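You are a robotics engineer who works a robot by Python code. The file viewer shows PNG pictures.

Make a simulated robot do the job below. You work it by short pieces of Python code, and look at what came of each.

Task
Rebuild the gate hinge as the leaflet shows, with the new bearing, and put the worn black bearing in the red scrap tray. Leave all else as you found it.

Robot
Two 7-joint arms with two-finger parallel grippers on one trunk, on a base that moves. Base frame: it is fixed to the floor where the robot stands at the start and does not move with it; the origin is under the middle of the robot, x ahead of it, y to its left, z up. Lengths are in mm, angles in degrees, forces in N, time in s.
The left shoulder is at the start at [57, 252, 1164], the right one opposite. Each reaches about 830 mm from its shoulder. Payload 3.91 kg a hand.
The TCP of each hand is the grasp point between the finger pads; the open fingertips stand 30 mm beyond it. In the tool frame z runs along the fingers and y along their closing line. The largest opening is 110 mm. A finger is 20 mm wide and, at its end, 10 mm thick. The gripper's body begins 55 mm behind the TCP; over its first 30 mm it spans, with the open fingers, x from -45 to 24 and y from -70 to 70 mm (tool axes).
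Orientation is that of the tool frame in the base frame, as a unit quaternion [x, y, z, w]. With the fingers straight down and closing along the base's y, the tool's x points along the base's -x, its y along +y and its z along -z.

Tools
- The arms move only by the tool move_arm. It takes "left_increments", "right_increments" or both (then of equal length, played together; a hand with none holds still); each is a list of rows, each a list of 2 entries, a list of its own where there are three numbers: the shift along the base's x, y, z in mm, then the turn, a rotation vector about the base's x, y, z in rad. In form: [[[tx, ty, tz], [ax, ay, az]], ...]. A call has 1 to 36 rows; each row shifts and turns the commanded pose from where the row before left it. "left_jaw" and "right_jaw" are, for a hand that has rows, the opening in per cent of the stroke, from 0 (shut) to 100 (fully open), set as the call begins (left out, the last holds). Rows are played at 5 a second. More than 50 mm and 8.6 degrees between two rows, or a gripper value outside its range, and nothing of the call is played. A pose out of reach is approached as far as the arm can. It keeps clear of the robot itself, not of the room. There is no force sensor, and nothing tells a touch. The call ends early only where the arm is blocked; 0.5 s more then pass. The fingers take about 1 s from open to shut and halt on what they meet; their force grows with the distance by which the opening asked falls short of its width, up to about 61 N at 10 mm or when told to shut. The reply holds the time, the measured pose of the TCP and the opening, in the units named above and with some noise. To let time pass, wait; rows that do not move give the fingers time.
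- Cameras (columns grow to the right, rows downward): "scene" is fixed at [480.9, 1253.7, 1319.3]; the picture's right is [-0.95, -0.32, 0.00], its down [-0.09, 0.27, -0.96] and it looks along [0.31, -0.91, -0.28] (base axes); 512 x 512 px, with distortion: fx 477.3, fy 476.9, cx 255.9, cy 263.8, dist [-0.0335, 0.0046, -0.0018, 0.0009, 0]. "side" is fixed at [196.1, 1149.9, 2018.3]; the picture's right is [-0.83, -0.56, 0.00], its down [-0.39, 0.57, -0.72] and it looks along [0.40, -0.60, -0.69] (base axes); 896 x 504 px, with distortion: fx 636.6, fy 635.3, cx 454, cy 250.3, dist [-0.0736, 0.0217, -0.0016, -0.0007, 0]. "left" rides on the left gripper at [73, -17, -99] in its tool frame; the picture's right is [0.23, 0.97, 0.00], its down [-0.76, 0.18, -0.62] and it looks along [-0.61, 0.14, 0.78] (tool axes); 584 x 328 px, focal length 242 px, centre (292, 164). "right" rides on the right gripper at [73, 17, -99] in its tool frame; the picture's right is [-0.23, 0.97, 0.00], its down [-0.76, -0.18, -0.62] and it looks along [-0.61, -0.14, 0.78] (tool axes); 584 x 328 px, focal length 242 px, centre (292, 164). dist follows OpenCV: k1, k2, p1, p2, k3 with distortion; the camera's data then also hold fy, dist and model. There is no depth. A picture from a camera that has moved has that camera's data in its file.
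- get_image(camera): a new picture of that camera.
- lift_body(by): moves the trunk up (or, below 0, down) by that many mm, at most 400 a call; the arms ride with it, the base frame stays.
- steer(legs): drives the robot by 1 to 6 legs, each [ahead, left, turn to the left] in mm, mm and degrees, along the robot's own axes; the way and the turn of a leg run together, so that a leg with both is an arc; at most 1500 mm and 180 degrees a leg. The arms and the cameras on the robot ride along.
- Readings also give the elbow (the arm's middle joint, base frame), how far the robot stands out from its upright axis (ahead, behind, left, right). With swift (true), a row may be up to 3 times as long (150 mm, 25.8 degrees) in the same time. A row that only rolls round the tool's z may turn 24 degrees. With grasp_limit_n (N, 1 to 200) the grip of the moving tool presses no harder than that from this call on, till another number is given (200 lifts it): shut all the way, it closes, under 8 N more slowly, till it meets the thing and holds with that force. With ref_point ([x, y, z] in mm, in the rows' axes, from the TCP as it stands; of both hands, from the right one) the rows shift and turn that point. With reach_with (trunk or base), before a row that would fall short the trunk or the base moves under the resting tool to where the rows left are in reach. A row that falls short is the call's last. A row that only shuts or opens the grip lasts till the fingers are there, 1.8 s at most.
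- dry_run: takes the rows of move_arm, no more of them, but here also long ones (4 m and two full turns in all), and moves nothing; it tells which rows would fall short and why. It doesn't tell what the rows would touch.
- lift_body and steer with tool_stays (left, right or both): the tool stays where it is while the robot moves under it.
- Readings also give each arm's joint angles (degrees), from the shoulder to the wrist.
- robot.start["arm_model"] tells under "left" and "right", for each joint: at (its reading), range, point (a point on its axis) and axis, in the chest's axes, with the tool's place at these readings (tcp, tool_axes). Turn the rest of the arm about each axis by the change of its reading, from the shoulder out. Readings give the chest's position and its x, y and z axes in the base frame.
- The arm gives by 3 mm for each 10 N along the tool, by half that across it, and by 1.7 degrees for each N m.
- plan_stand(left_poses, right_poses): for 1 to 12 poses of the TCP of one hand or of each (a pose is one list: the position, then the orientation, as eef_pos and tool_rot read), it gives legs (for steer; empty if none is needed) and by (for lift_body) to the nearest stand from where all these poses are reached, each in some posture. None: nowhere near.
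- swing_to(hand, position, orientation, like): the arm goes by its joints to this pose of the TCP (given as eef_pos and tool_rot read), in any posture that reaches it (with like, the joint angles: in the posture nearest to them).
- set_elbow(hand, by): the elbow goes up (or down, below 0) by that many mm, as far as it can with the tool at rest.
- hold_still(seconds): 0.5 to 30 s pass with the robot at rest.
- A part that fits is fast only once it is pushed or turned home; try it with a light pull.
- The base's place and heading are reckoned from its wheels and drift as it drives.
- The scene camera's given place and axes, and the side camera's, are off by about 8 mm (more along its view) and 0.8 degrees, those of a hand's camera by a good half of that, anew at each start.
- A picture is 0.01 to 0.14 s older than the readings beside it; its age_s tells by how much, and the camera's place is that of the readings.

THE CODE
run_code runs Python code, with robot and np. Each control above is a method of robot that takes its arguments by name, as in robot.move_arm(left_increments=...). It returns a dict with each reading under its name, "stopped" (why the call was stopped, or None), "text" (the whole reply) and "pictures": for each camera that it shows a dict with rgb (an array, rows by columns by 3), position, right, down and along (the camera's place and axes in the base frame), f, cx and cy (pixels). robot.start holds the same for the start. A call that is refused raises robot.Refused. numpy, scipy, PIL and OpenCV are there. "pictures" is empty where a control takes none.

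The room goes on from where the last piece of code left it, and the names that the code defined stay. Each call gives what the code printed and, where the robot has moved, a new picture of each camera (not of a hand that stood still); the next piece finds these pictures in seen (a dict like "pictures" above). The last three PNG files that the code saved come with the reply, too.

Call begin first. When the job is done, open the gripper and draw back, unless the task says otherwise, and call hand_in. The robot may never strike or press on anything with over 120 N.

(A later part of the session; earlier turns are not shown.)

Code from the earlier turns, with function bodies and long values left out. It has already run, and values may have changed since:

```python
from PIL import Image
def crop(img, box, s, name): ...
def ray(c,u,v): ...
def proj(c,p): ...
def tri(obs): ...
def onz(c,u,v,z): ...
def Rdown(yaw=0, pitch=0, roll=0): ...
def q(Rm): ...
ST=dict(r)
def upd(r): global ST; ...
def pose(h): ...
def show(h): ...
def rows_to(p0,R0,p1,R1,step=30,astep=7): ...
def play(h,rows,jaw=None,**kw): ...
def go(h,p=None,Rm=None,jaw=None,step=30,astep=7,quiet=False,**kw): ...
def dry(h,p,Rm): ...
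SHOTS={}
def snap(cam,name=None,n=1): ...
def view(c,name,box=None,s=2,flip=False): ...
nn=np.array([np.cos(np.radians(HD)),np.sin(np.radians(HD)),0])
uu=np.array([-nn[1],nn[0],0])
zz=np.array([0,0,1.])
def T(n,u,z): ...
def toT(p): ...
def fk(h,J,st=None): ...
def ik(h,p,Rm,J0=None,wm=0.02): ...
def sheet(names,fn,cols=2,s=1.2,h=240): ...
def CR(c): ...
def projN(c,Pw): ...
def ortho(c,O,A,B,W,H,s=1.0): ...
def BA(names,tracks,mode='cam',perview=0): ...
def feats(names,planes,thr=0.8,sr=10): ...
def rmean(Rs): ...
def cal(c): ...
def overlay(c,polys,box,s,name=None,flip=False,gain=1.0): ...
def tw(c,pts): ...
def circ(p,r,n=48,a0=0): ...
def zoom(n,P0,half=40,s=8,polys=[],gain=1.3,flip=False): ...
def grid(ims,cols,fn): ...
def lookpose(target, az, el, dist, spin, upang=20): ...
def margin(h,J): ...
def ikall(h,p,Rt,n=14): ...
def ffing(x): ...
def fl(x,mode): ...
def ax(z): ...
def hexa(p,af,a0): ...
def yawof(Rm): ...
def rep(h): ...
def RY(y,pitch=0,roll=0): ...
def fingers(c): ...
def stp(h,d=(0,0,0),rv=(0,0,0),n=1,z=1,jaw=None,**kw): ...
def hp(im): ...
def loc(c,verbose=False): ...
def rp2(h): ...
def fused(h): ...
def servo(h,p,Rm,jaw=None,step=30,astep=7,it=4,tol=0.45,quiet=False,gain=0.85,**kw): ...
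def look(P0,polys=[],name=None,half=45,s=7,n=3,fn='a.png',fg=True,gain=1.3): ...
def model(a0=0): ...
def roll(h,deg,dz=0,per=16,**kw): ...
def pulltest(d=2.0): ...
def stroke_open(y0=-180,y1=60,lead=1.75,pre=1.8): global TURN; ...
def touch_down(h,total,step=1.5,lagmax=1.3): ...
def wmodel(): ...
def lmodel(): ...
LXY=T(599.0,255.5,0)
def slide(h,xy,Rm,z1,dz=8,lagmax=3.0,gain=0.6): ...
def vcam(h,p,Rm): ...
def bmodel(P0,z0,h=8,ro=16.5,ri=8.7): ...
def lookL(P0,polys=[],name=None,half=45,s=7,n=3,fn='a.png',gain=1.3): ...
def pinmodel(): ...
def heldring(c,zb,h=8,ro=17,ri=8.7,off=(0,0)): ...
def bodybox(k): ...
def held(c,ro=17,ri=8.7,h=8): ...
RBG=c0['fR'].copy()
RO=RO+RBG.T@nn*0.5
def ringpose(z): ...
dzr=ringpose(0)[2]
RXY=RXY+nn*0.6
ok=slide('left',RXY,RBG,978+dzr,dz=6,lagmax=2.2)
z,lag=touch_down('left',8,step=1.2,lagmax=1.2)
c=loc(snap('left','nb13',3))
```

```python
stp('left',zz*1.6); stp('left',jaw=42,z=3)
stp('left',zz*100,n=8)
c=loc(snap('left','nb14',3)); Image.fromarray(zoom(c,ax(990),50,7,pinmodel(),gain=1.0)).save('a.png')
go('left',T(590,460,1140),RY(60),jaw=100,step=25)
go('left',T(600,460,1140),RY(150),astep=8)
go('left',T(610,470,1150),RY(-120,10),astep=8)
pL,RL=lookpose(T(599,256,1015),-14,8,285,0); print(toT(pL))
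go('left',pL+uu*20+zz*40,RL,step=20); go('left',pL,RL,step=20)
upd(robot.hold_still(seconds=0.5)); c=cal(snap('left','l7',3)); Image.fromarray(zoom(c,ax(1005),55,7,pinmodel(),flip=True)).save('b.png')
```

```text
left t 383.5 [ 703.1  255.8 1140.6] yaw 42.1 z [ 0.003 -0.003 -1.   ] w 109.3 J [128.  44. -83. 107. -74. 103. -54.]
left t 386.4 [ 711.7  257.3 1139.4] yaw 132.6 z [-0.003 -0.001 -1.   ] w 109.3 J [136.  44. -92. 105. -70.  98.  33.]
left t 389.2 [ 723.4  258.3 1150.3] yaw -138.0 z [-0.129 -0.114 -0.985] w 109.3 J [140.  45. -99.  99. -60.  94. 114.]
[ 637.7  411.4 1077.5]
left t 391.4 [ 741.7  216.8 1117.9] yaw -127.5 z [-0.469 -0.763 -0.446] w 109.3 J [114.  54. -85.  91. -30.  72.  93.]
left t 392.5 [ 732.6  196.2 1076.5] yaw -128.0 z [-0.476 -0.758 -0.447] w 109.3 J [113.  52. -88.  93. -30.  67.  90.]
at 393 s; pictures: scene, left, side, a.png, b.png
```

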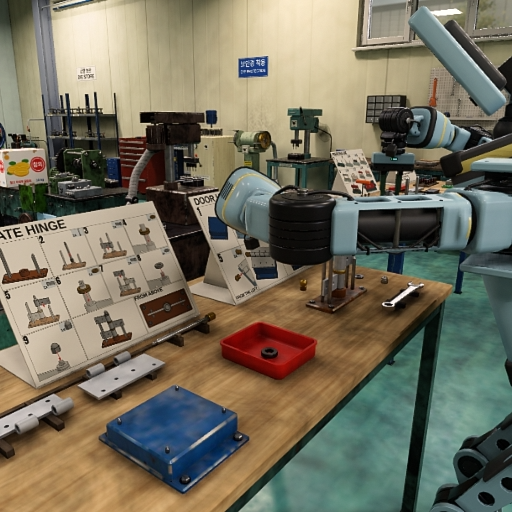

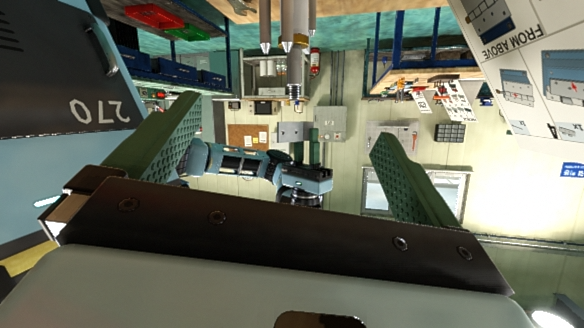

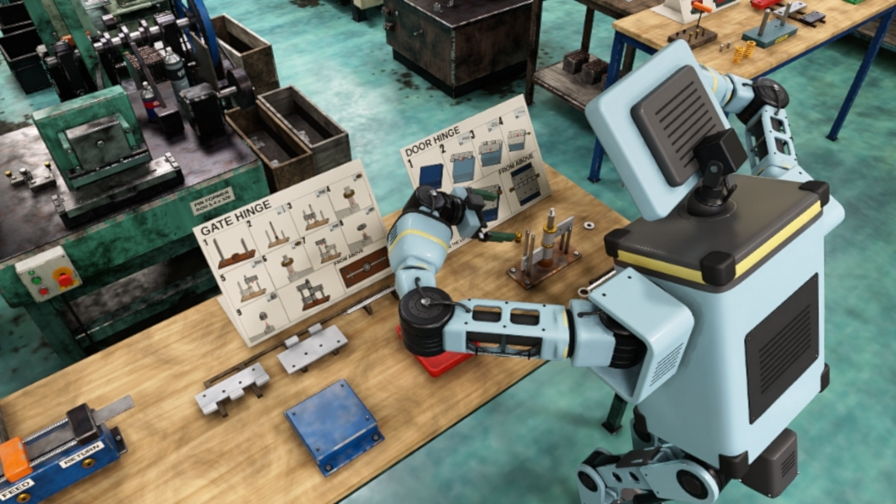

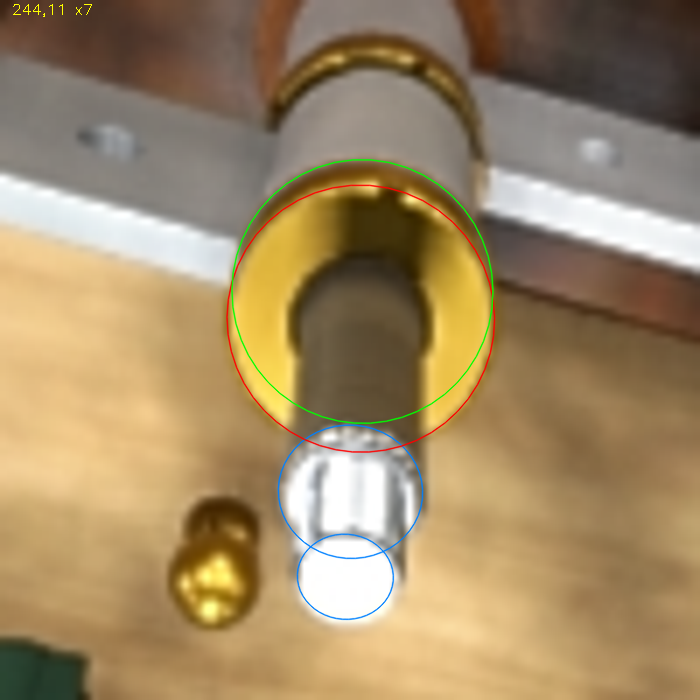

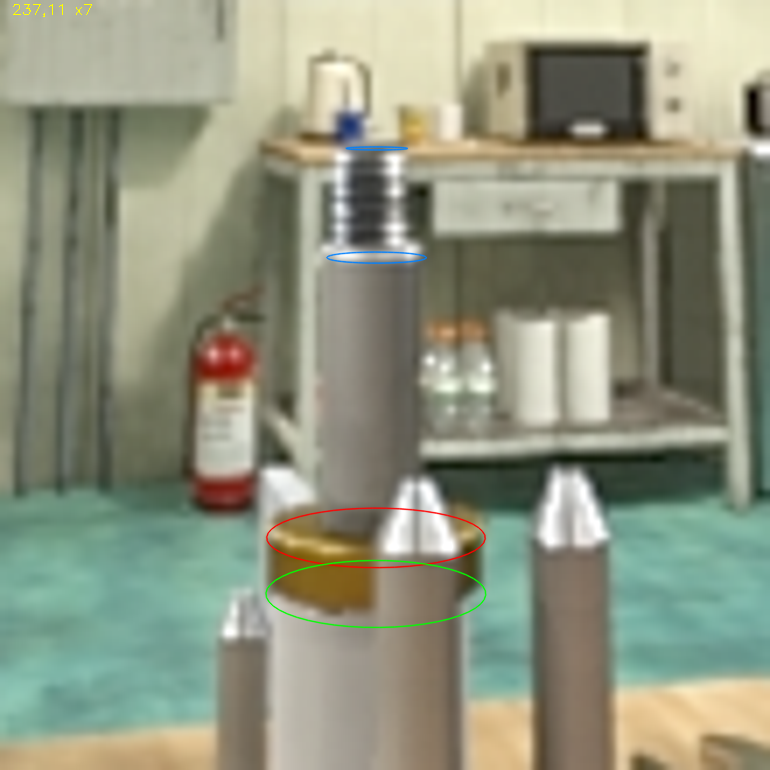

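```python
go('right',ax(1115),RY(-90),step=20,astep=5)
servo('right',LXY+zz*1092,RY(-90),step=8)
cr,cl=look(ax(1045),lmodel(),'k4',fn='b.png',half=60,s=5)
a=SHOTS['k3r']['rgb'];b=SHOTS['k4r']['rgb']
Image.fromarray(np.hstack([a[0:200,230:370],b[0:200,230:370]])).resize((280*4,800),Image.BICUBIC).save('a.png')
```

```text
right t 395.9 [ 647.6   59.1 1115.1] yaw -107.6 z [-0.002 -0.007 -1.   ] w 28.3 J [135.  13. -91.  90. -70.  94. -12.]
right t 398.6 T [ 599.53  255.38 1092.03] yaw -89.76 tilt [-0.01 -0.13] w 28.3 J [133  13 -92  92 -72  92 -11]
at 399 s; pictures: scene, right, side, b.png, a.png
```

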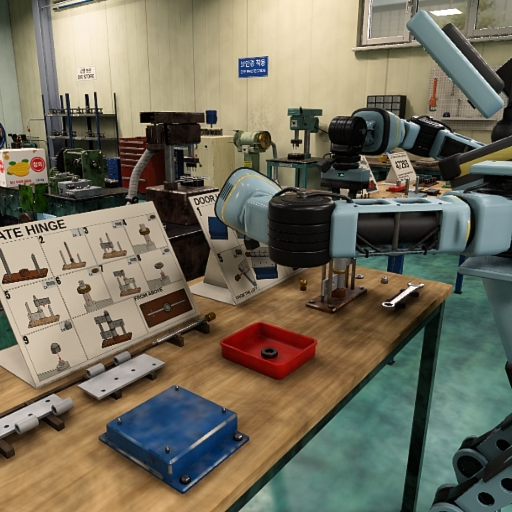

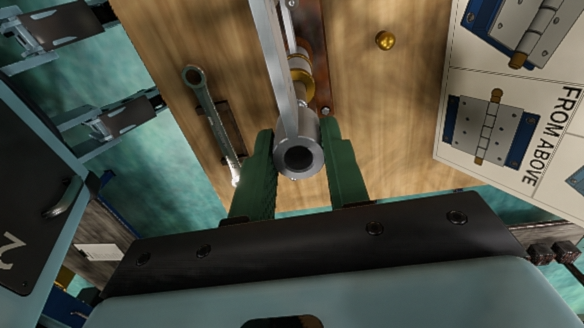

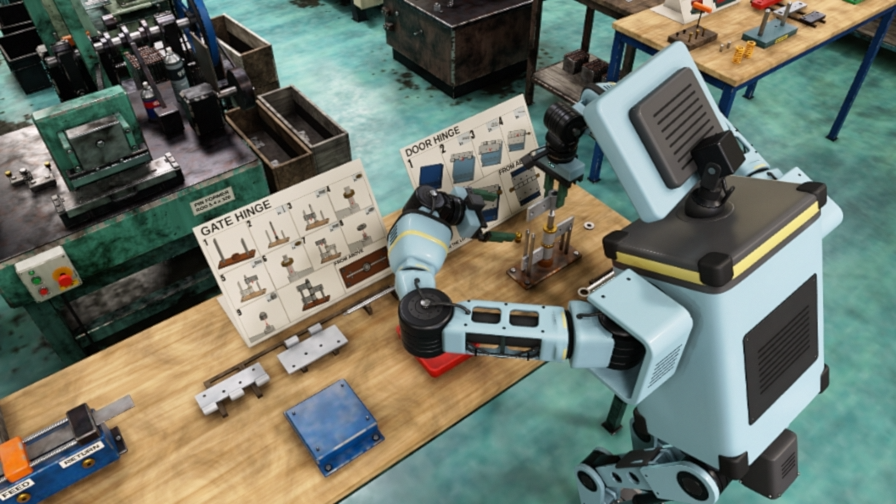

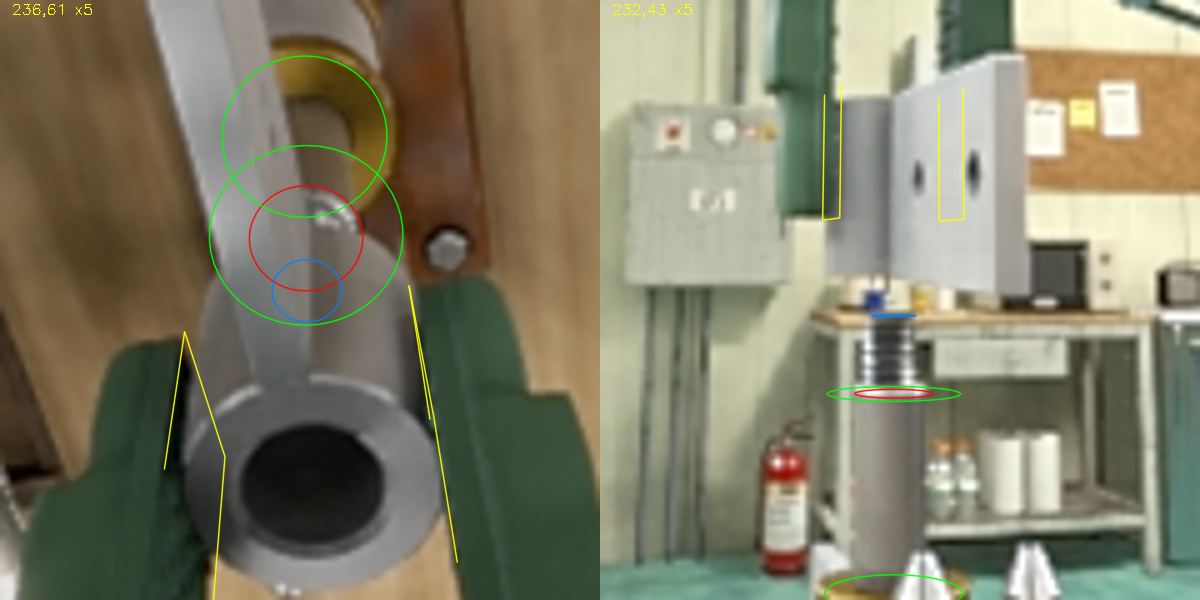

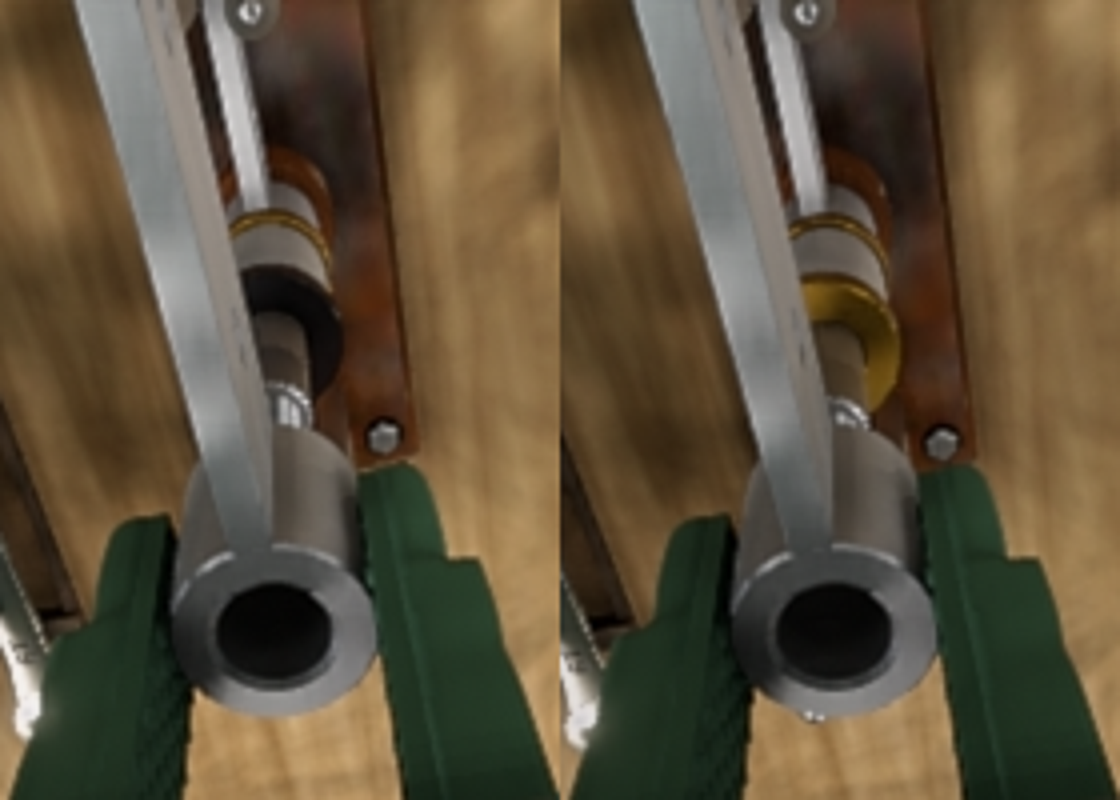

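```python
ok=slide('right',LXY,RY(-90),1075,dz=5,lagmax=2.0)
if ok: ok=slide('right',LXY,RY(-90),1060,dz=2.5,lagmax=2.0)
if ok: ok=slide('right',LXY,RY(-90),1048,dz=6,lagmax=2.2)
print(ok)
cr,cl=look(ax(1015),lmodel(),'k5',fn='b.png',half=60,s=5)
```

```text
[ 598.6  255.1 1086.6] yaw -89.7 lag 0.4
   [ 599.2  255.1 1083.1] yaw -89.7 lag 1.5
   [ 599.9  256.1 1077.1] yaw -90.3 lag 1.1
   [ 598.3  255.8 1074.8] yaw -90.3 lag 0.2
   [ 599.3  255.6 1072.7] yaw -89.9 lag 0.5
   [ 599.4  255.8 1070.3] yaw -89.9 lag 0.0
   [ 598.6  255.1 1068. ] yaw -89.9 lag 0.2
   [ 599.1  256.1 1065.6] yaw -89.9 lag 0.1
   [ 599.2  255.6 1063.4] yaw -89.9 lag 0.3
   [ 598.6  255.5 1060.2] yaw -89.9 lag 0.6
   [ 598.9  255.6 1054.7] yaw -89.9 lag 0.5
   [ 598.7  255.4 1048.1] yaw -90.0 lag 0.6
True
at 407 s; pictures: scene, right, side, b.png
```

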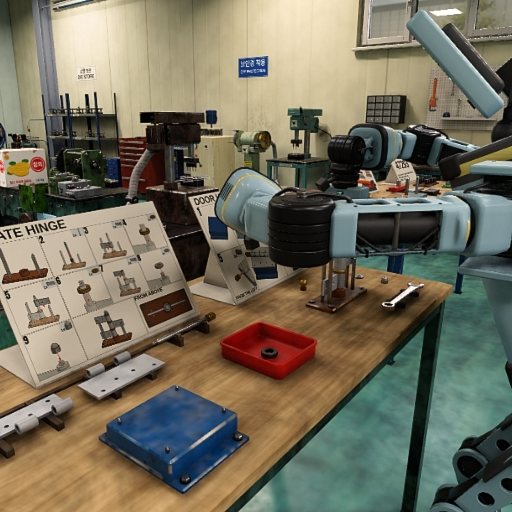

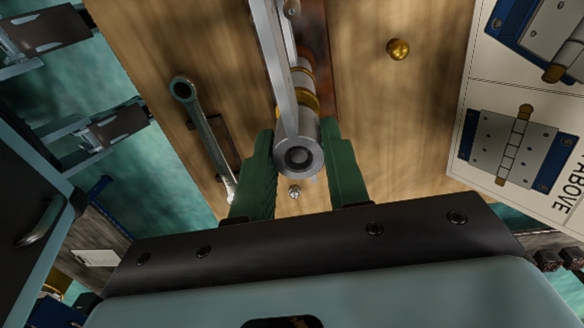

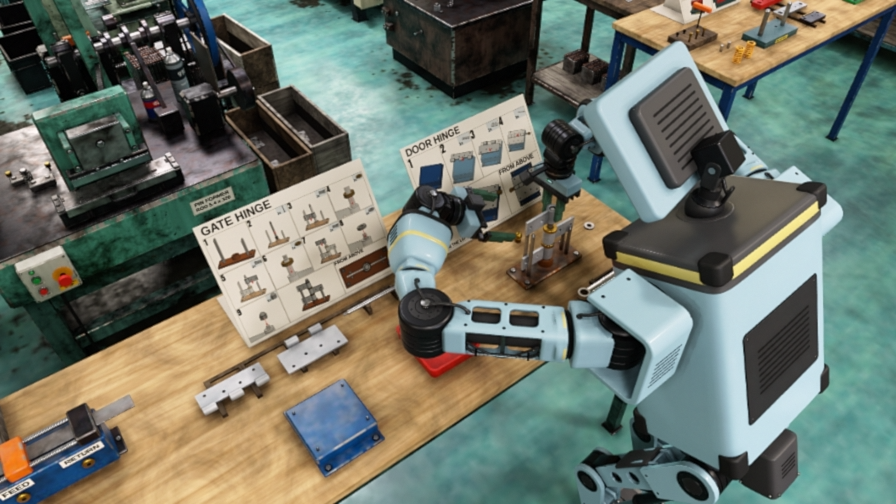

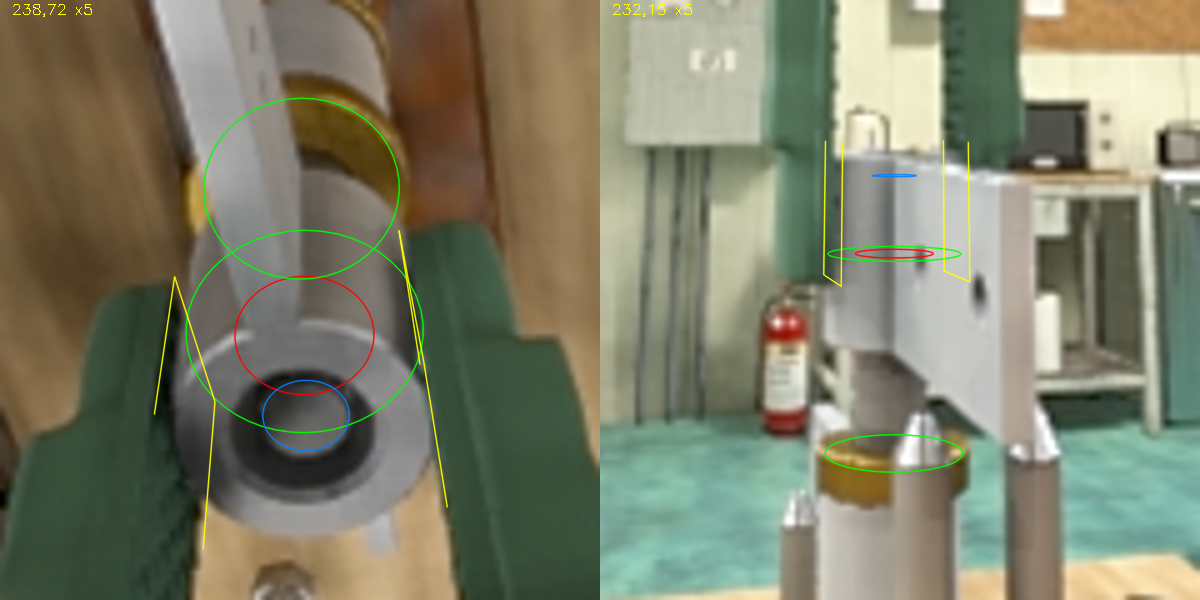

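```python
ok=slide('right',LXY,RY(-90),1031,dz=4,lagmax=2.0); print(ok)
if ok: z,lag=touch_down('right',9,step=1.3,lagmax=1.8)
cr,cl=look(ax(1010),lmodel(),'k6',fn='b.png',half=60,s=5)
a=SHOTS['k1r']['rgb'];b=SHOTS['k6r']['rgb']
Image.fromarray(np.hstack([a[0:200,230:370],b[0:200,230:370]])).resize((280*4,800),Image.BICUBIC).save('a.png')
```

```text
[ 598.9  255.7 1044.2] yaw -90.0 lag 0.1
   [ 599.1  255.4 1040.8] yaw -89.9 lag 0.6
   [ 599.4  255.9 1035.3] yaw -90.0 lag 1.5
   [ 599.   255.1 1031.8] yaw -90.0 lag 0.5
True
  z 1030.82 lag 0.33
  z 1030.13 lag 0.93
  z 1028.66 lag 0.76
  z 1027.53 lag 0.94
  z 1027.16 lag 1.87
at 412 s; pictures: scene, right, side, b.png, a.png
```

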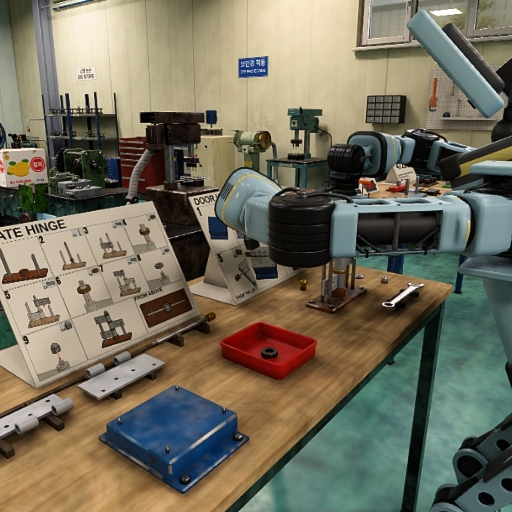

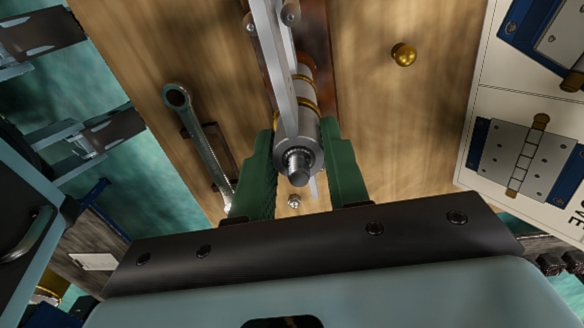

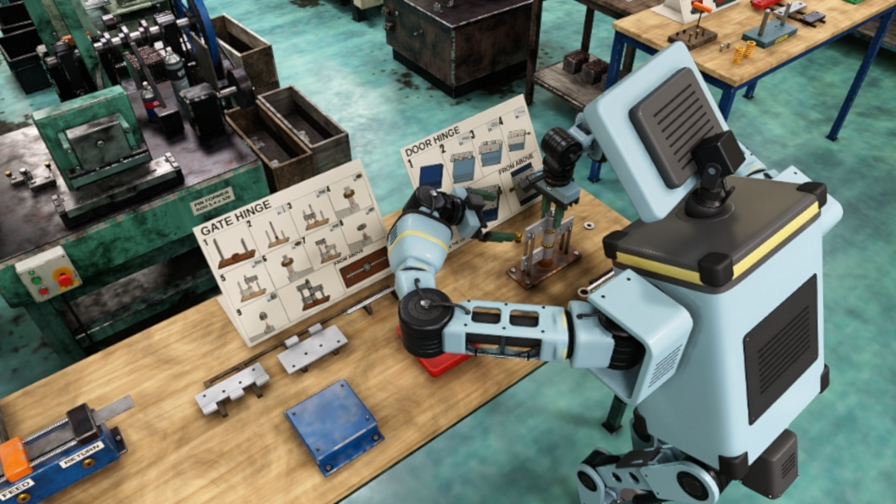

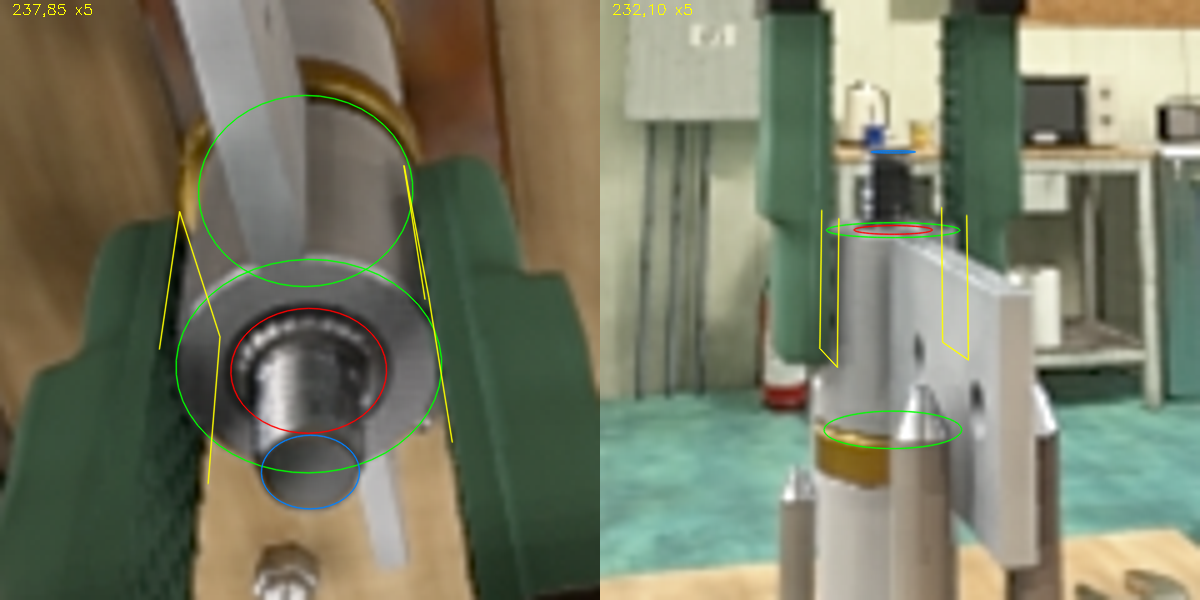

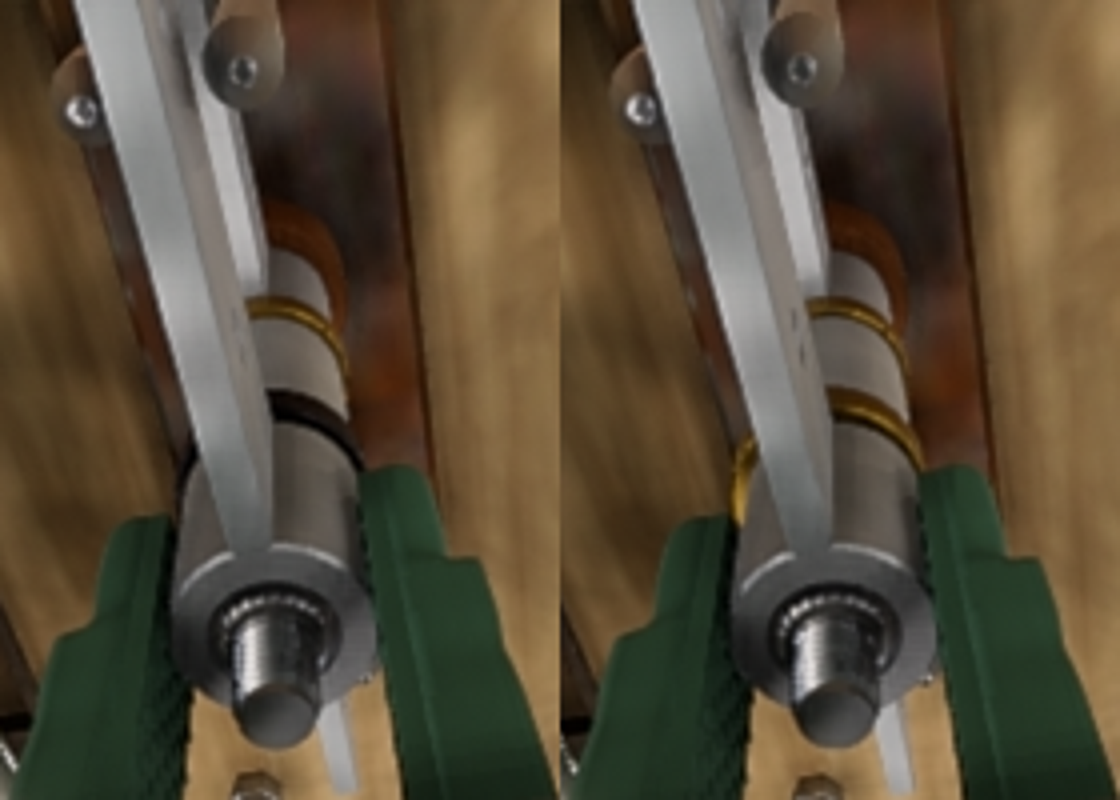

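```python
stp('right',zz*0.8); stp('right',jaw=44,z=3); stp('right',zz*80,n=6)
cr,cl=look(ax(1010),lmodel(),'k7',fn='b.png',half=60,s=5)
WS=T(630.9,55.1,0)
go('right',WS+zz*1105,RY(0),jaw=36,step=25)
go('right',WS+zz*960,RY(0),step=25); c1=loc(snap('right','w4',3))
servo('right',WS+zz*905,RY(0),step=15,it=2,tol=0.8); c2=loc(snap('right','w5',3)); print(c1['nloc'],c2['nloc'])
def wm(P0): return bmodel(P0,849.5,h=6,ro=14.5,ri=6.8)
grid([zoom(k,WS+zz*853,32,9,wm(WS)) for k in (c1,c2)],2,'a.png')
```

```text
right t 418.8 [ 619.5 -142.  1104.6] yaw -17.4 z [ 0.002  0.002 -1.   ] w 39.1 J [ 125.   41.  -82.  100.  -79.  103. -120.]
right t 420.5 [ 616.7 -139.2  961.8] yaw -17.9 z [ 0.  0. -1.] w 39.1 J [ 116.   44.  -92.  106.  -90.   89. -117.]
right t 422.2 T [630.46  55.89 905.14] yaw -0.28 tilt [-0.21 -0.07] w 39.1 J [ 110   43  -94  104  -95   84 -118]
58 10
at 422 s; pictures: scene, right, side, b.png, a.png
```

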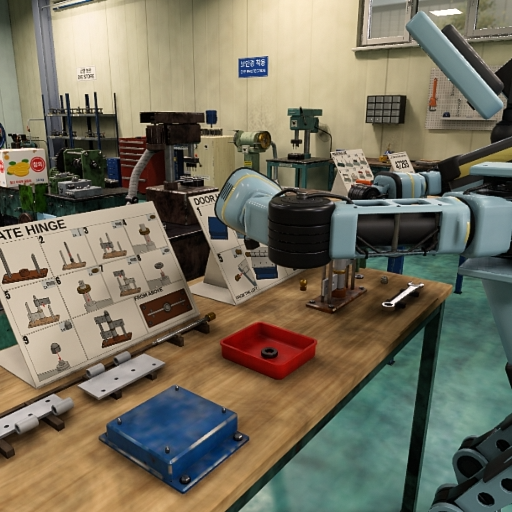

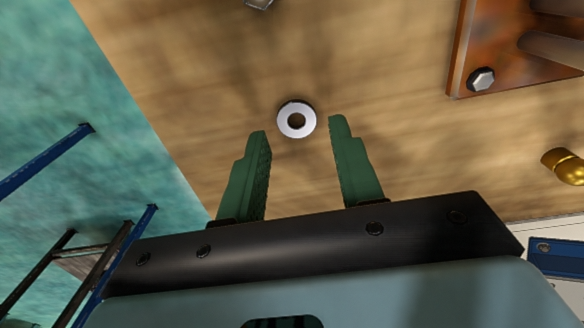

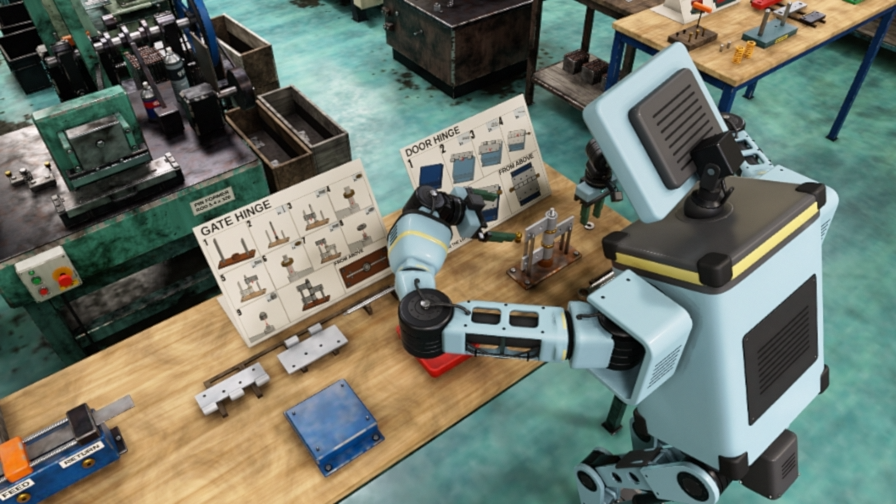

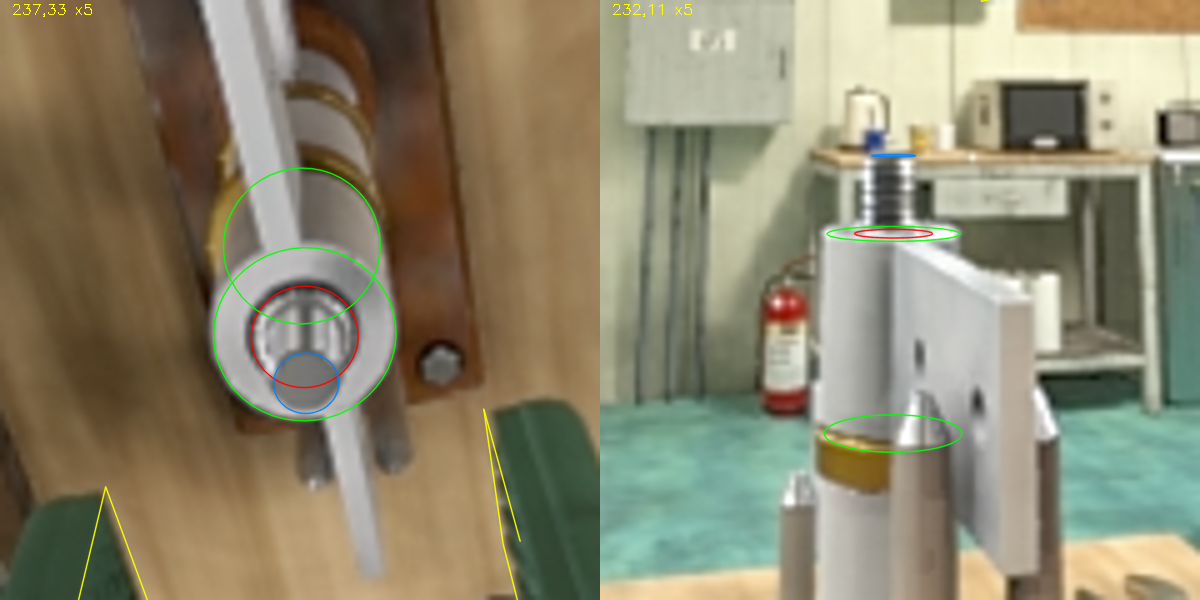

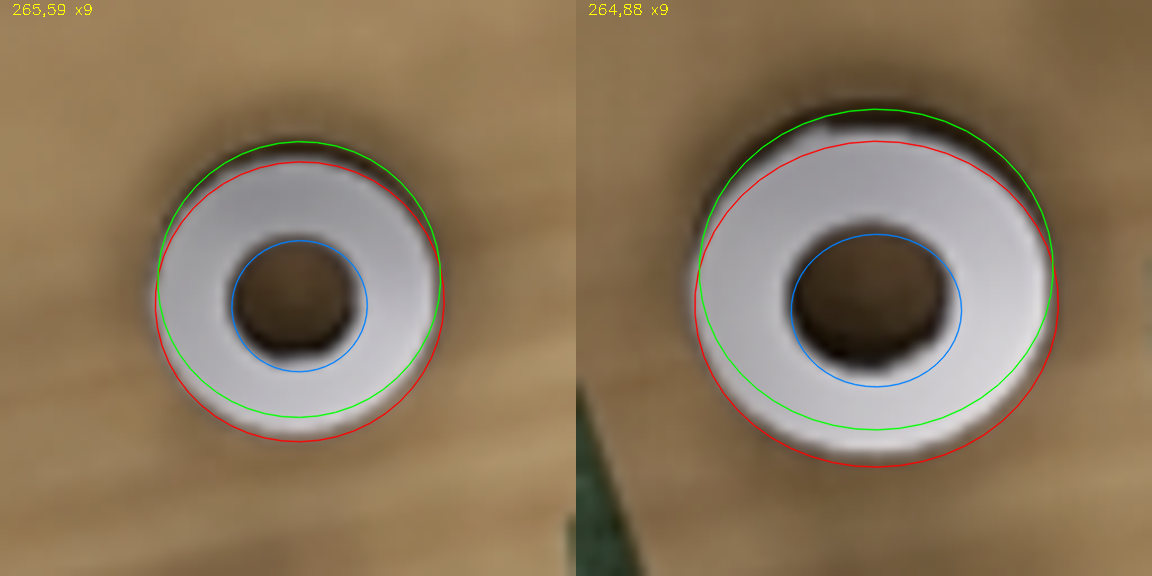

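```python
WS=T(630.1,54.8,0)
servo('right',WS+zz*884,RY(0),step=8,it=3,tol=0.7)
z,lag=touch_down('right',9,step=1.2,lagmax=1.7)
stp('right',zz*(lag+0.3)); rep('right')
c=loc(snap('right','w6',3)); Image.fromarray(zoom(c,WS+zz*853,45,7,wm(WS)+fingers(c))).save('a.png'); print(c['nloc'])
```

```text
right t 424.0 T [629.85  54.48 884.14] yaw -0.03 tilt [-0.03 -0.11] w 39.1 J [ 108   43  -95  104  -98   82 -118]
  z 882.86 lag -0.08
  z 881.59 lag -0.15
  z 881.08 lag 0.54
  z 880.37 lag 1.02
  z 880.32 lag 2.17
right t 427.4 T [629.49  54.52 881.24] yaw -0.05 tilt [ 0.04 -0.17] w 39.1 J [ 107   43  -95  104  -98   82 -118]
7
at 427 s; pictures: scene, right, side, a.png
```

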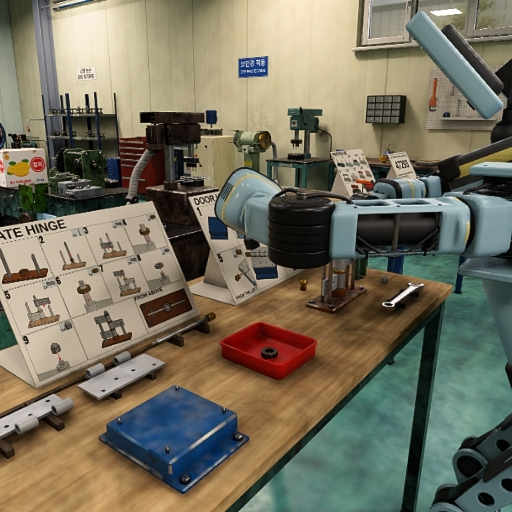

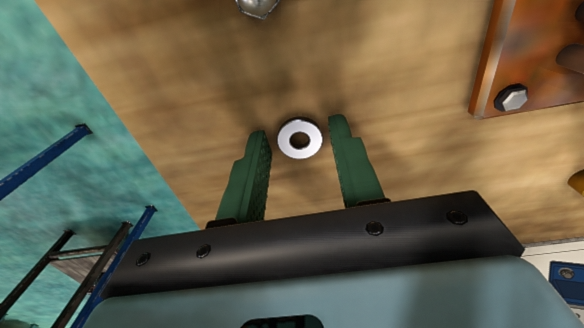

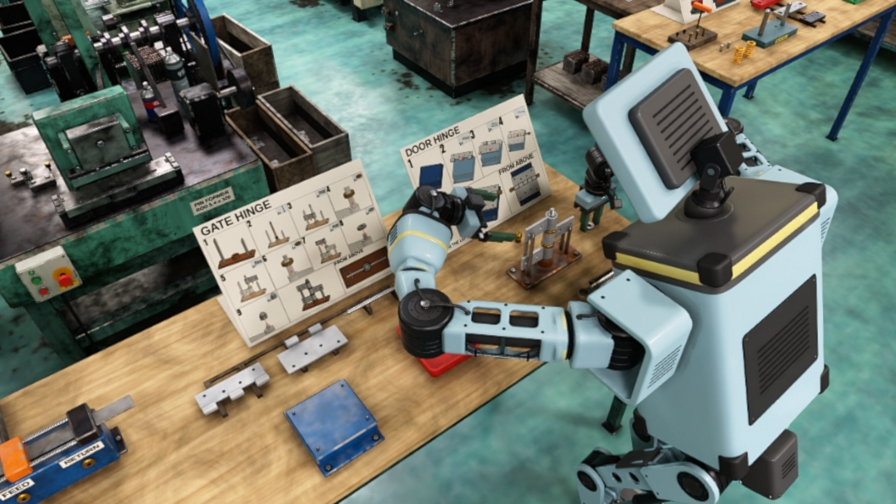

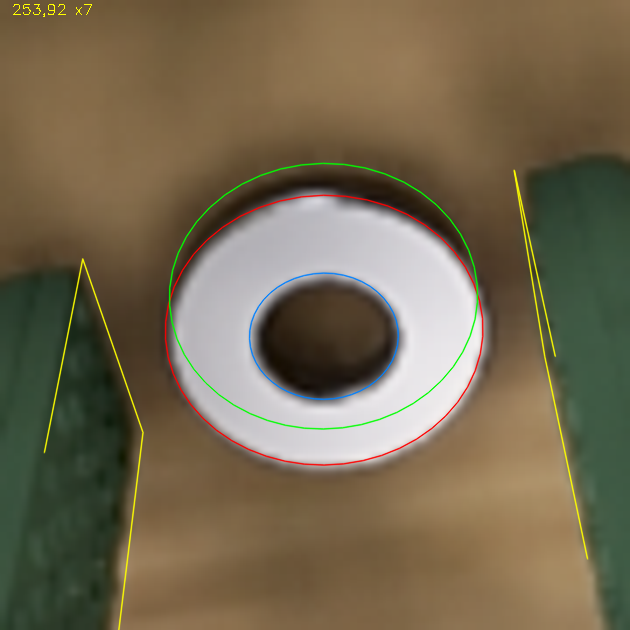

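```python
stp('right',zz*-0.4)
stp('right',jaw=23,z=6,grasp_limit_n=5); rep('right')
c0=loc(snap('right','w7',3))
if ST['right_width']>26:
    stp('right',z=3,grasp_limit_n=14); stp('right',zz*6,n=4); rep('right')
c1=loc(snap('right','w8',3)); cw=loc(SHOTS['w3r'])
grid([zoom(k,tw(k,[0,0,27]),32,7,heldring(k,30.8,h=6,ro=14.5,ri=6.6),gain=1.1) for k in (c0,c1,cw)],3,'a.png')
```

```text
right t 430.1 T [629.43  54.33 880.74] yaw -0.05 tilt [ 0.05 -0.23] w 28.4 J [ 107   43  -95  104  -98   82 -118]
right t 432.1 T [629.19  54.22 886.76] yaw -0.06 tilt [ 0.08 -0.18] w 28.2 J [ 108   43  -95  104  -98   82 -118]
at 432 s; pictures: scene, right, side, a.png
```

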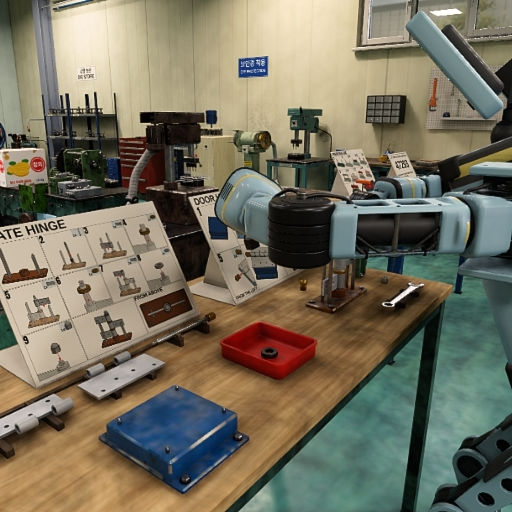

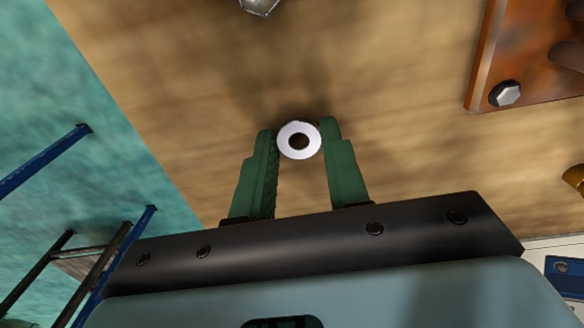

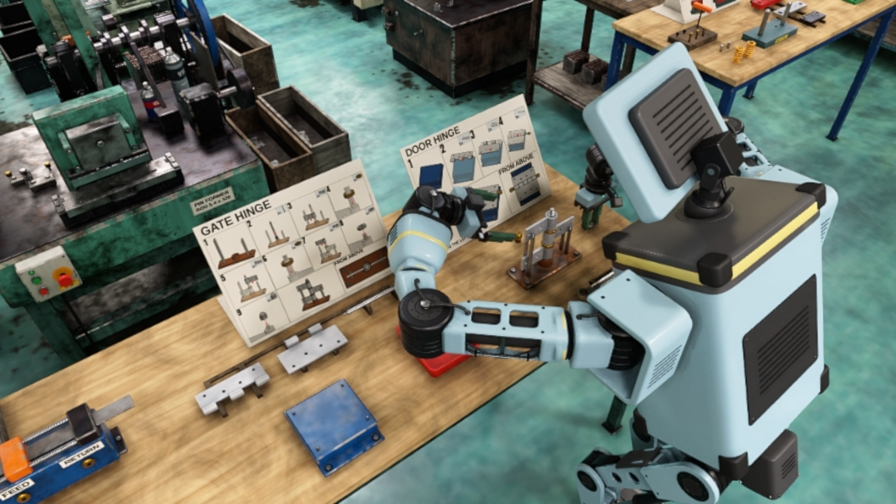

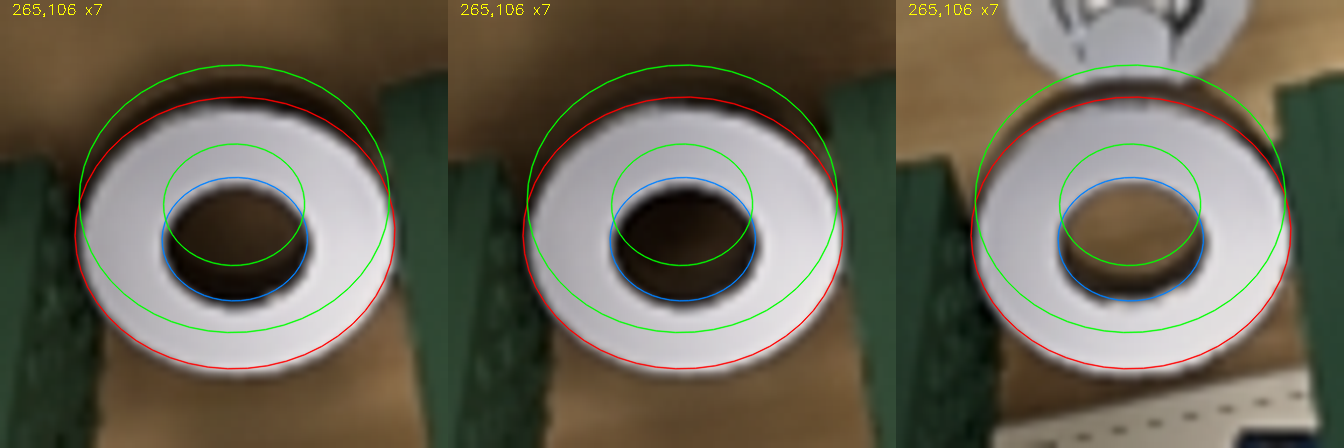

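```python
WXY=T(598.2,256.0,0)
go('right',WS+zz*1105,RY(0),step=20); go('right',WXY+zz*1100,RY(0),step=20)
servo('right',WXY+zz*1075,RY(0),step=6,tol=0.4)
cr,cl=look(ax(1042),[(circ(ax(1040.5),5),(255,0,255)),circ(ax(1023.5),15)],'w9',fn='b.png',half=32,s=10)
```

```text
right t 434.7 [ 616.5 -139.3 1105.5] yaw -17.8 z [-0.003 -0.004 -1.   ] w 28.2 J [ 128.   41.  -84.  101.  -78.  103. -118.]
right t 437.4 [ 646.4   62.3 1101. ] yaw -17.9 z [ 0.005  0.003 -1.   ] w 28.2 J [129.  13. -85.  92. -76.  98. -99.]
right t 439.9 T [ 598.11  256.09 1074.91] yaw 0.24 tilt [0.11 0.13] w 28.2 J [125  13 -87  93 -79  95 -99]
at 440 s; pictures: scene, right, side, b.png
```

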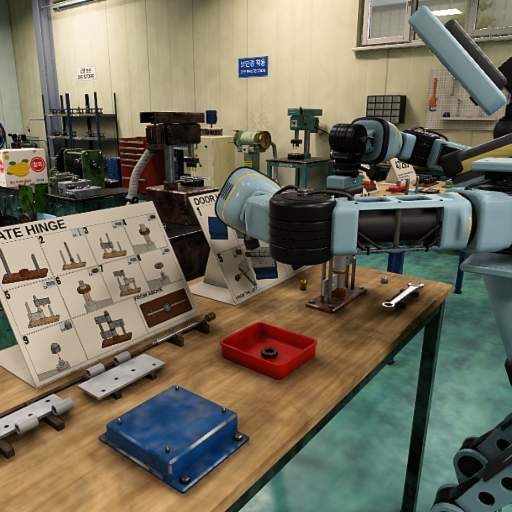

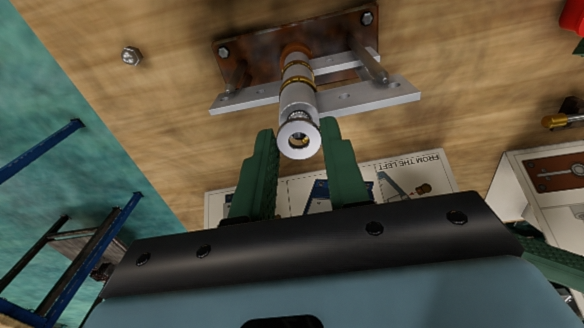

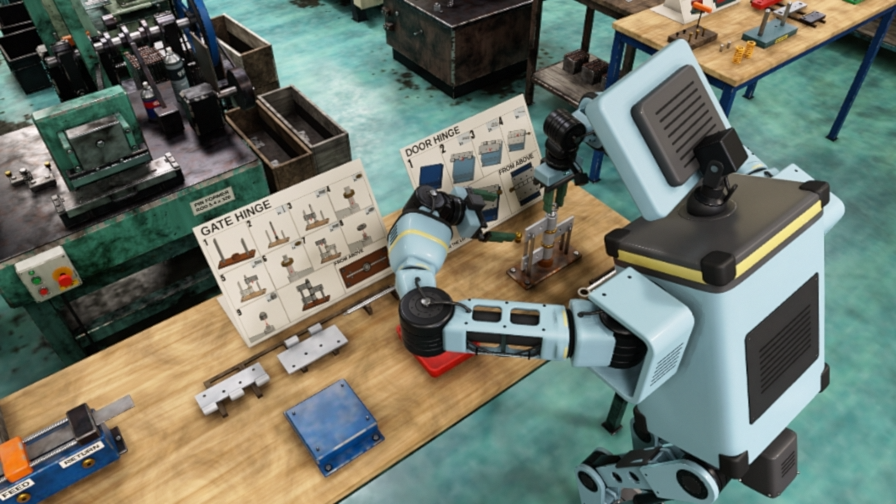

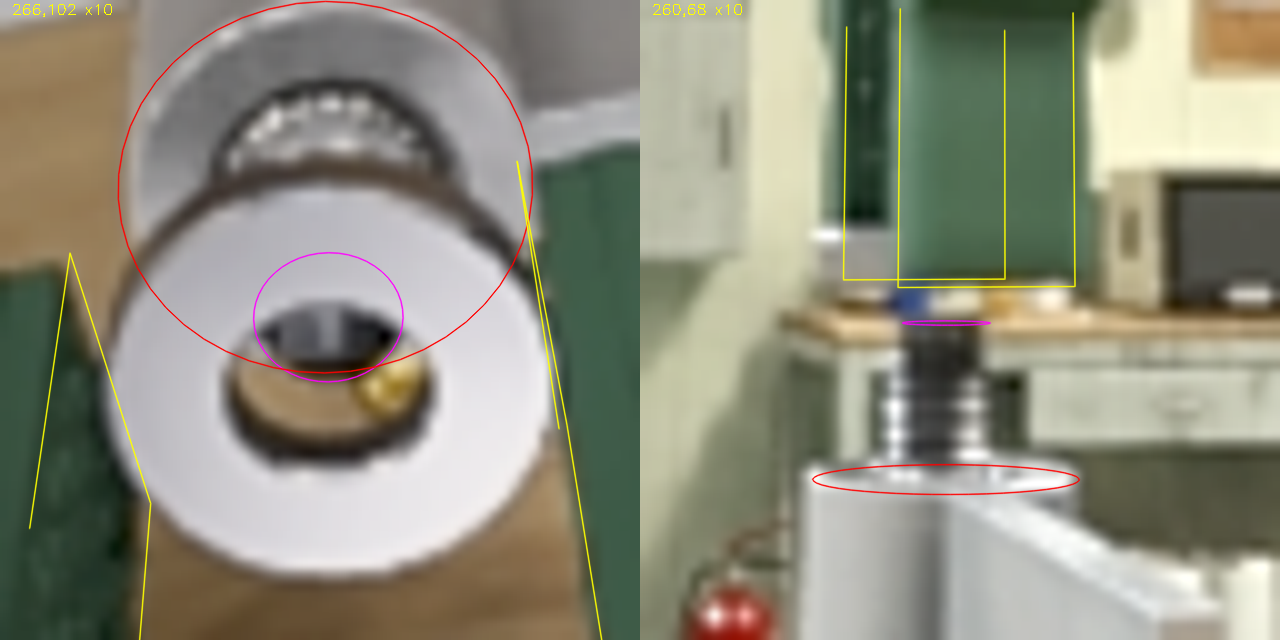

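```python
WXY=T(598.5,256.1,0)
ok=slide('right',WXY,RY(0),1066,dz=1.8,lagmax=1.6); print(ok)
cr,cl=look(ax(1038),[(circ(ax(1040.5),5),(255,0,255)),circ(ax(1023.5),15)],'w10',fn='b.png',half=32,s=10)
```

```text
[ 598.4  256.1 1073.5] yaw 0.3 lag 0.4
   [ 599.   255.3 1071.2] yaw 0.3 lag 0.5
   [ 598.4  256.1 1069. ] yaw -0.3 lag 0.4
   [ 597.6  255.7 1067.8] yaw -0.2 lag 0.5
   [ 598.7  256.1 1066.1] yaw 0.3 lag 0.1
True
at 442 s; pictures: scene, right, side, b.png
```

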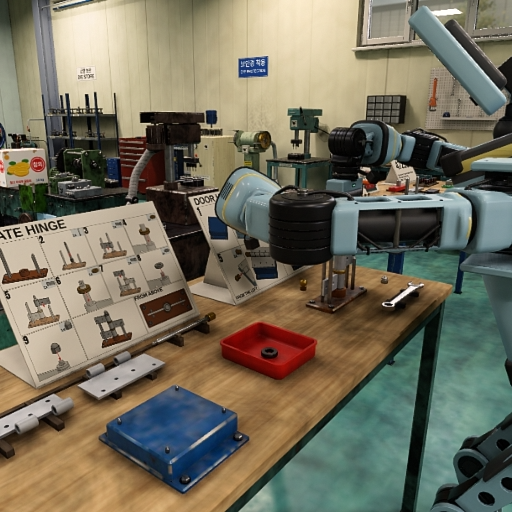

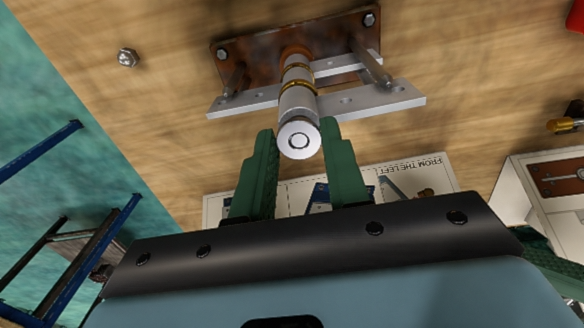

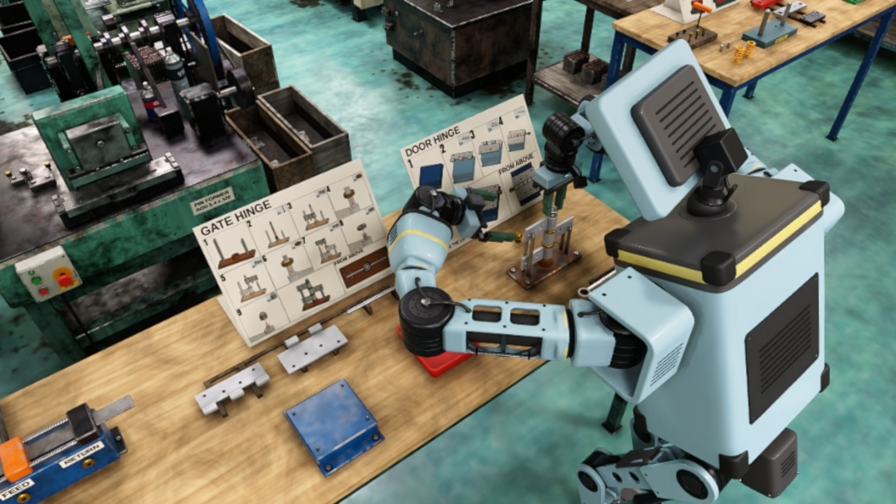

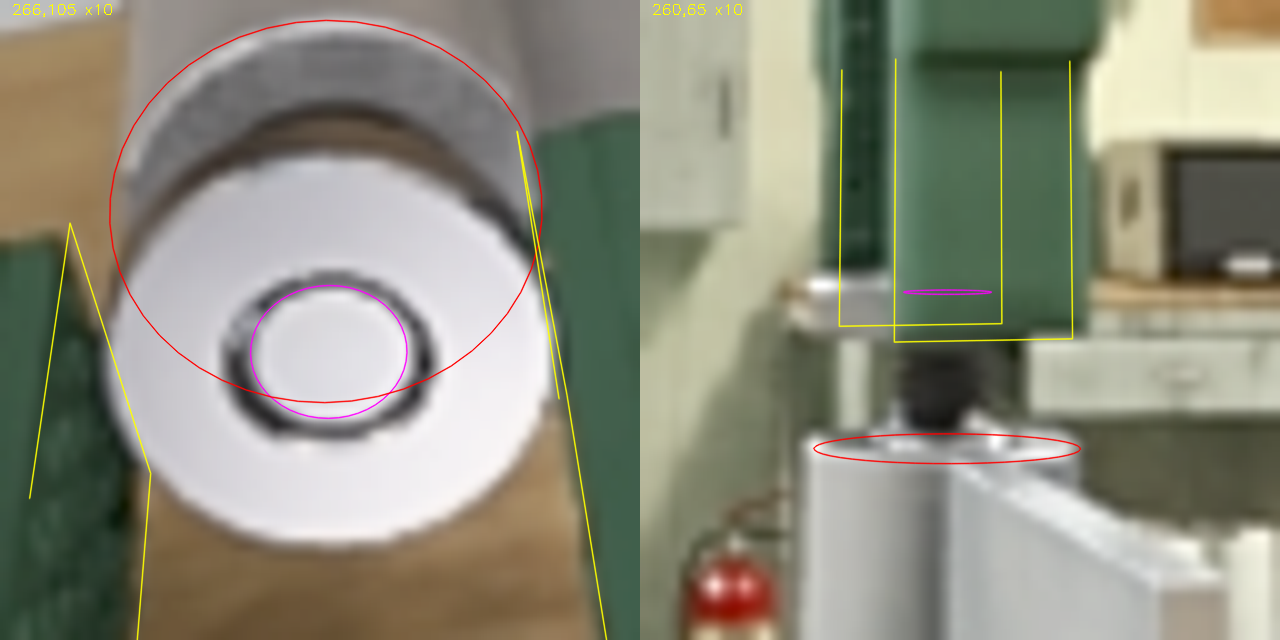

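```python
ok=slide('right',T(598.6,256.1,0),RY(0),1058,dz=2.5,lagmax=1.8); print(ok)
z,lag=touch_down('right',7,step=1.1,lagmax=1.5)
stp('right',zz*max(0,lag-0.2)); stp('right',jaw=40,z=3); stp('right',zz*30,n=4)
cr,cl=look(ax(1030),wmodel(),'w11',fn='b.png')
a=zoom(loc(SHOTS['w0r']),ax(1030),45,7,wmodel()); Image.fromarray(a).save('a.png')
```

```text
[ 598.7  256.4 1063.2] yaw 0.3 lag 0.3
   [ 598.5  256.2 1060.4] yaw -0.1 lag 0.3
   [ 598.5  256.3 1058.2] yaw -0.1 lag 0.2
True
  z 1057.15 lag -0.01
  z 1056.01 lag -0.05
  z 1055.52 lag 0.56
  z 1055.51 lag 1.65
at 449 s; pictures: scene, right, side, b.png, a.png
```

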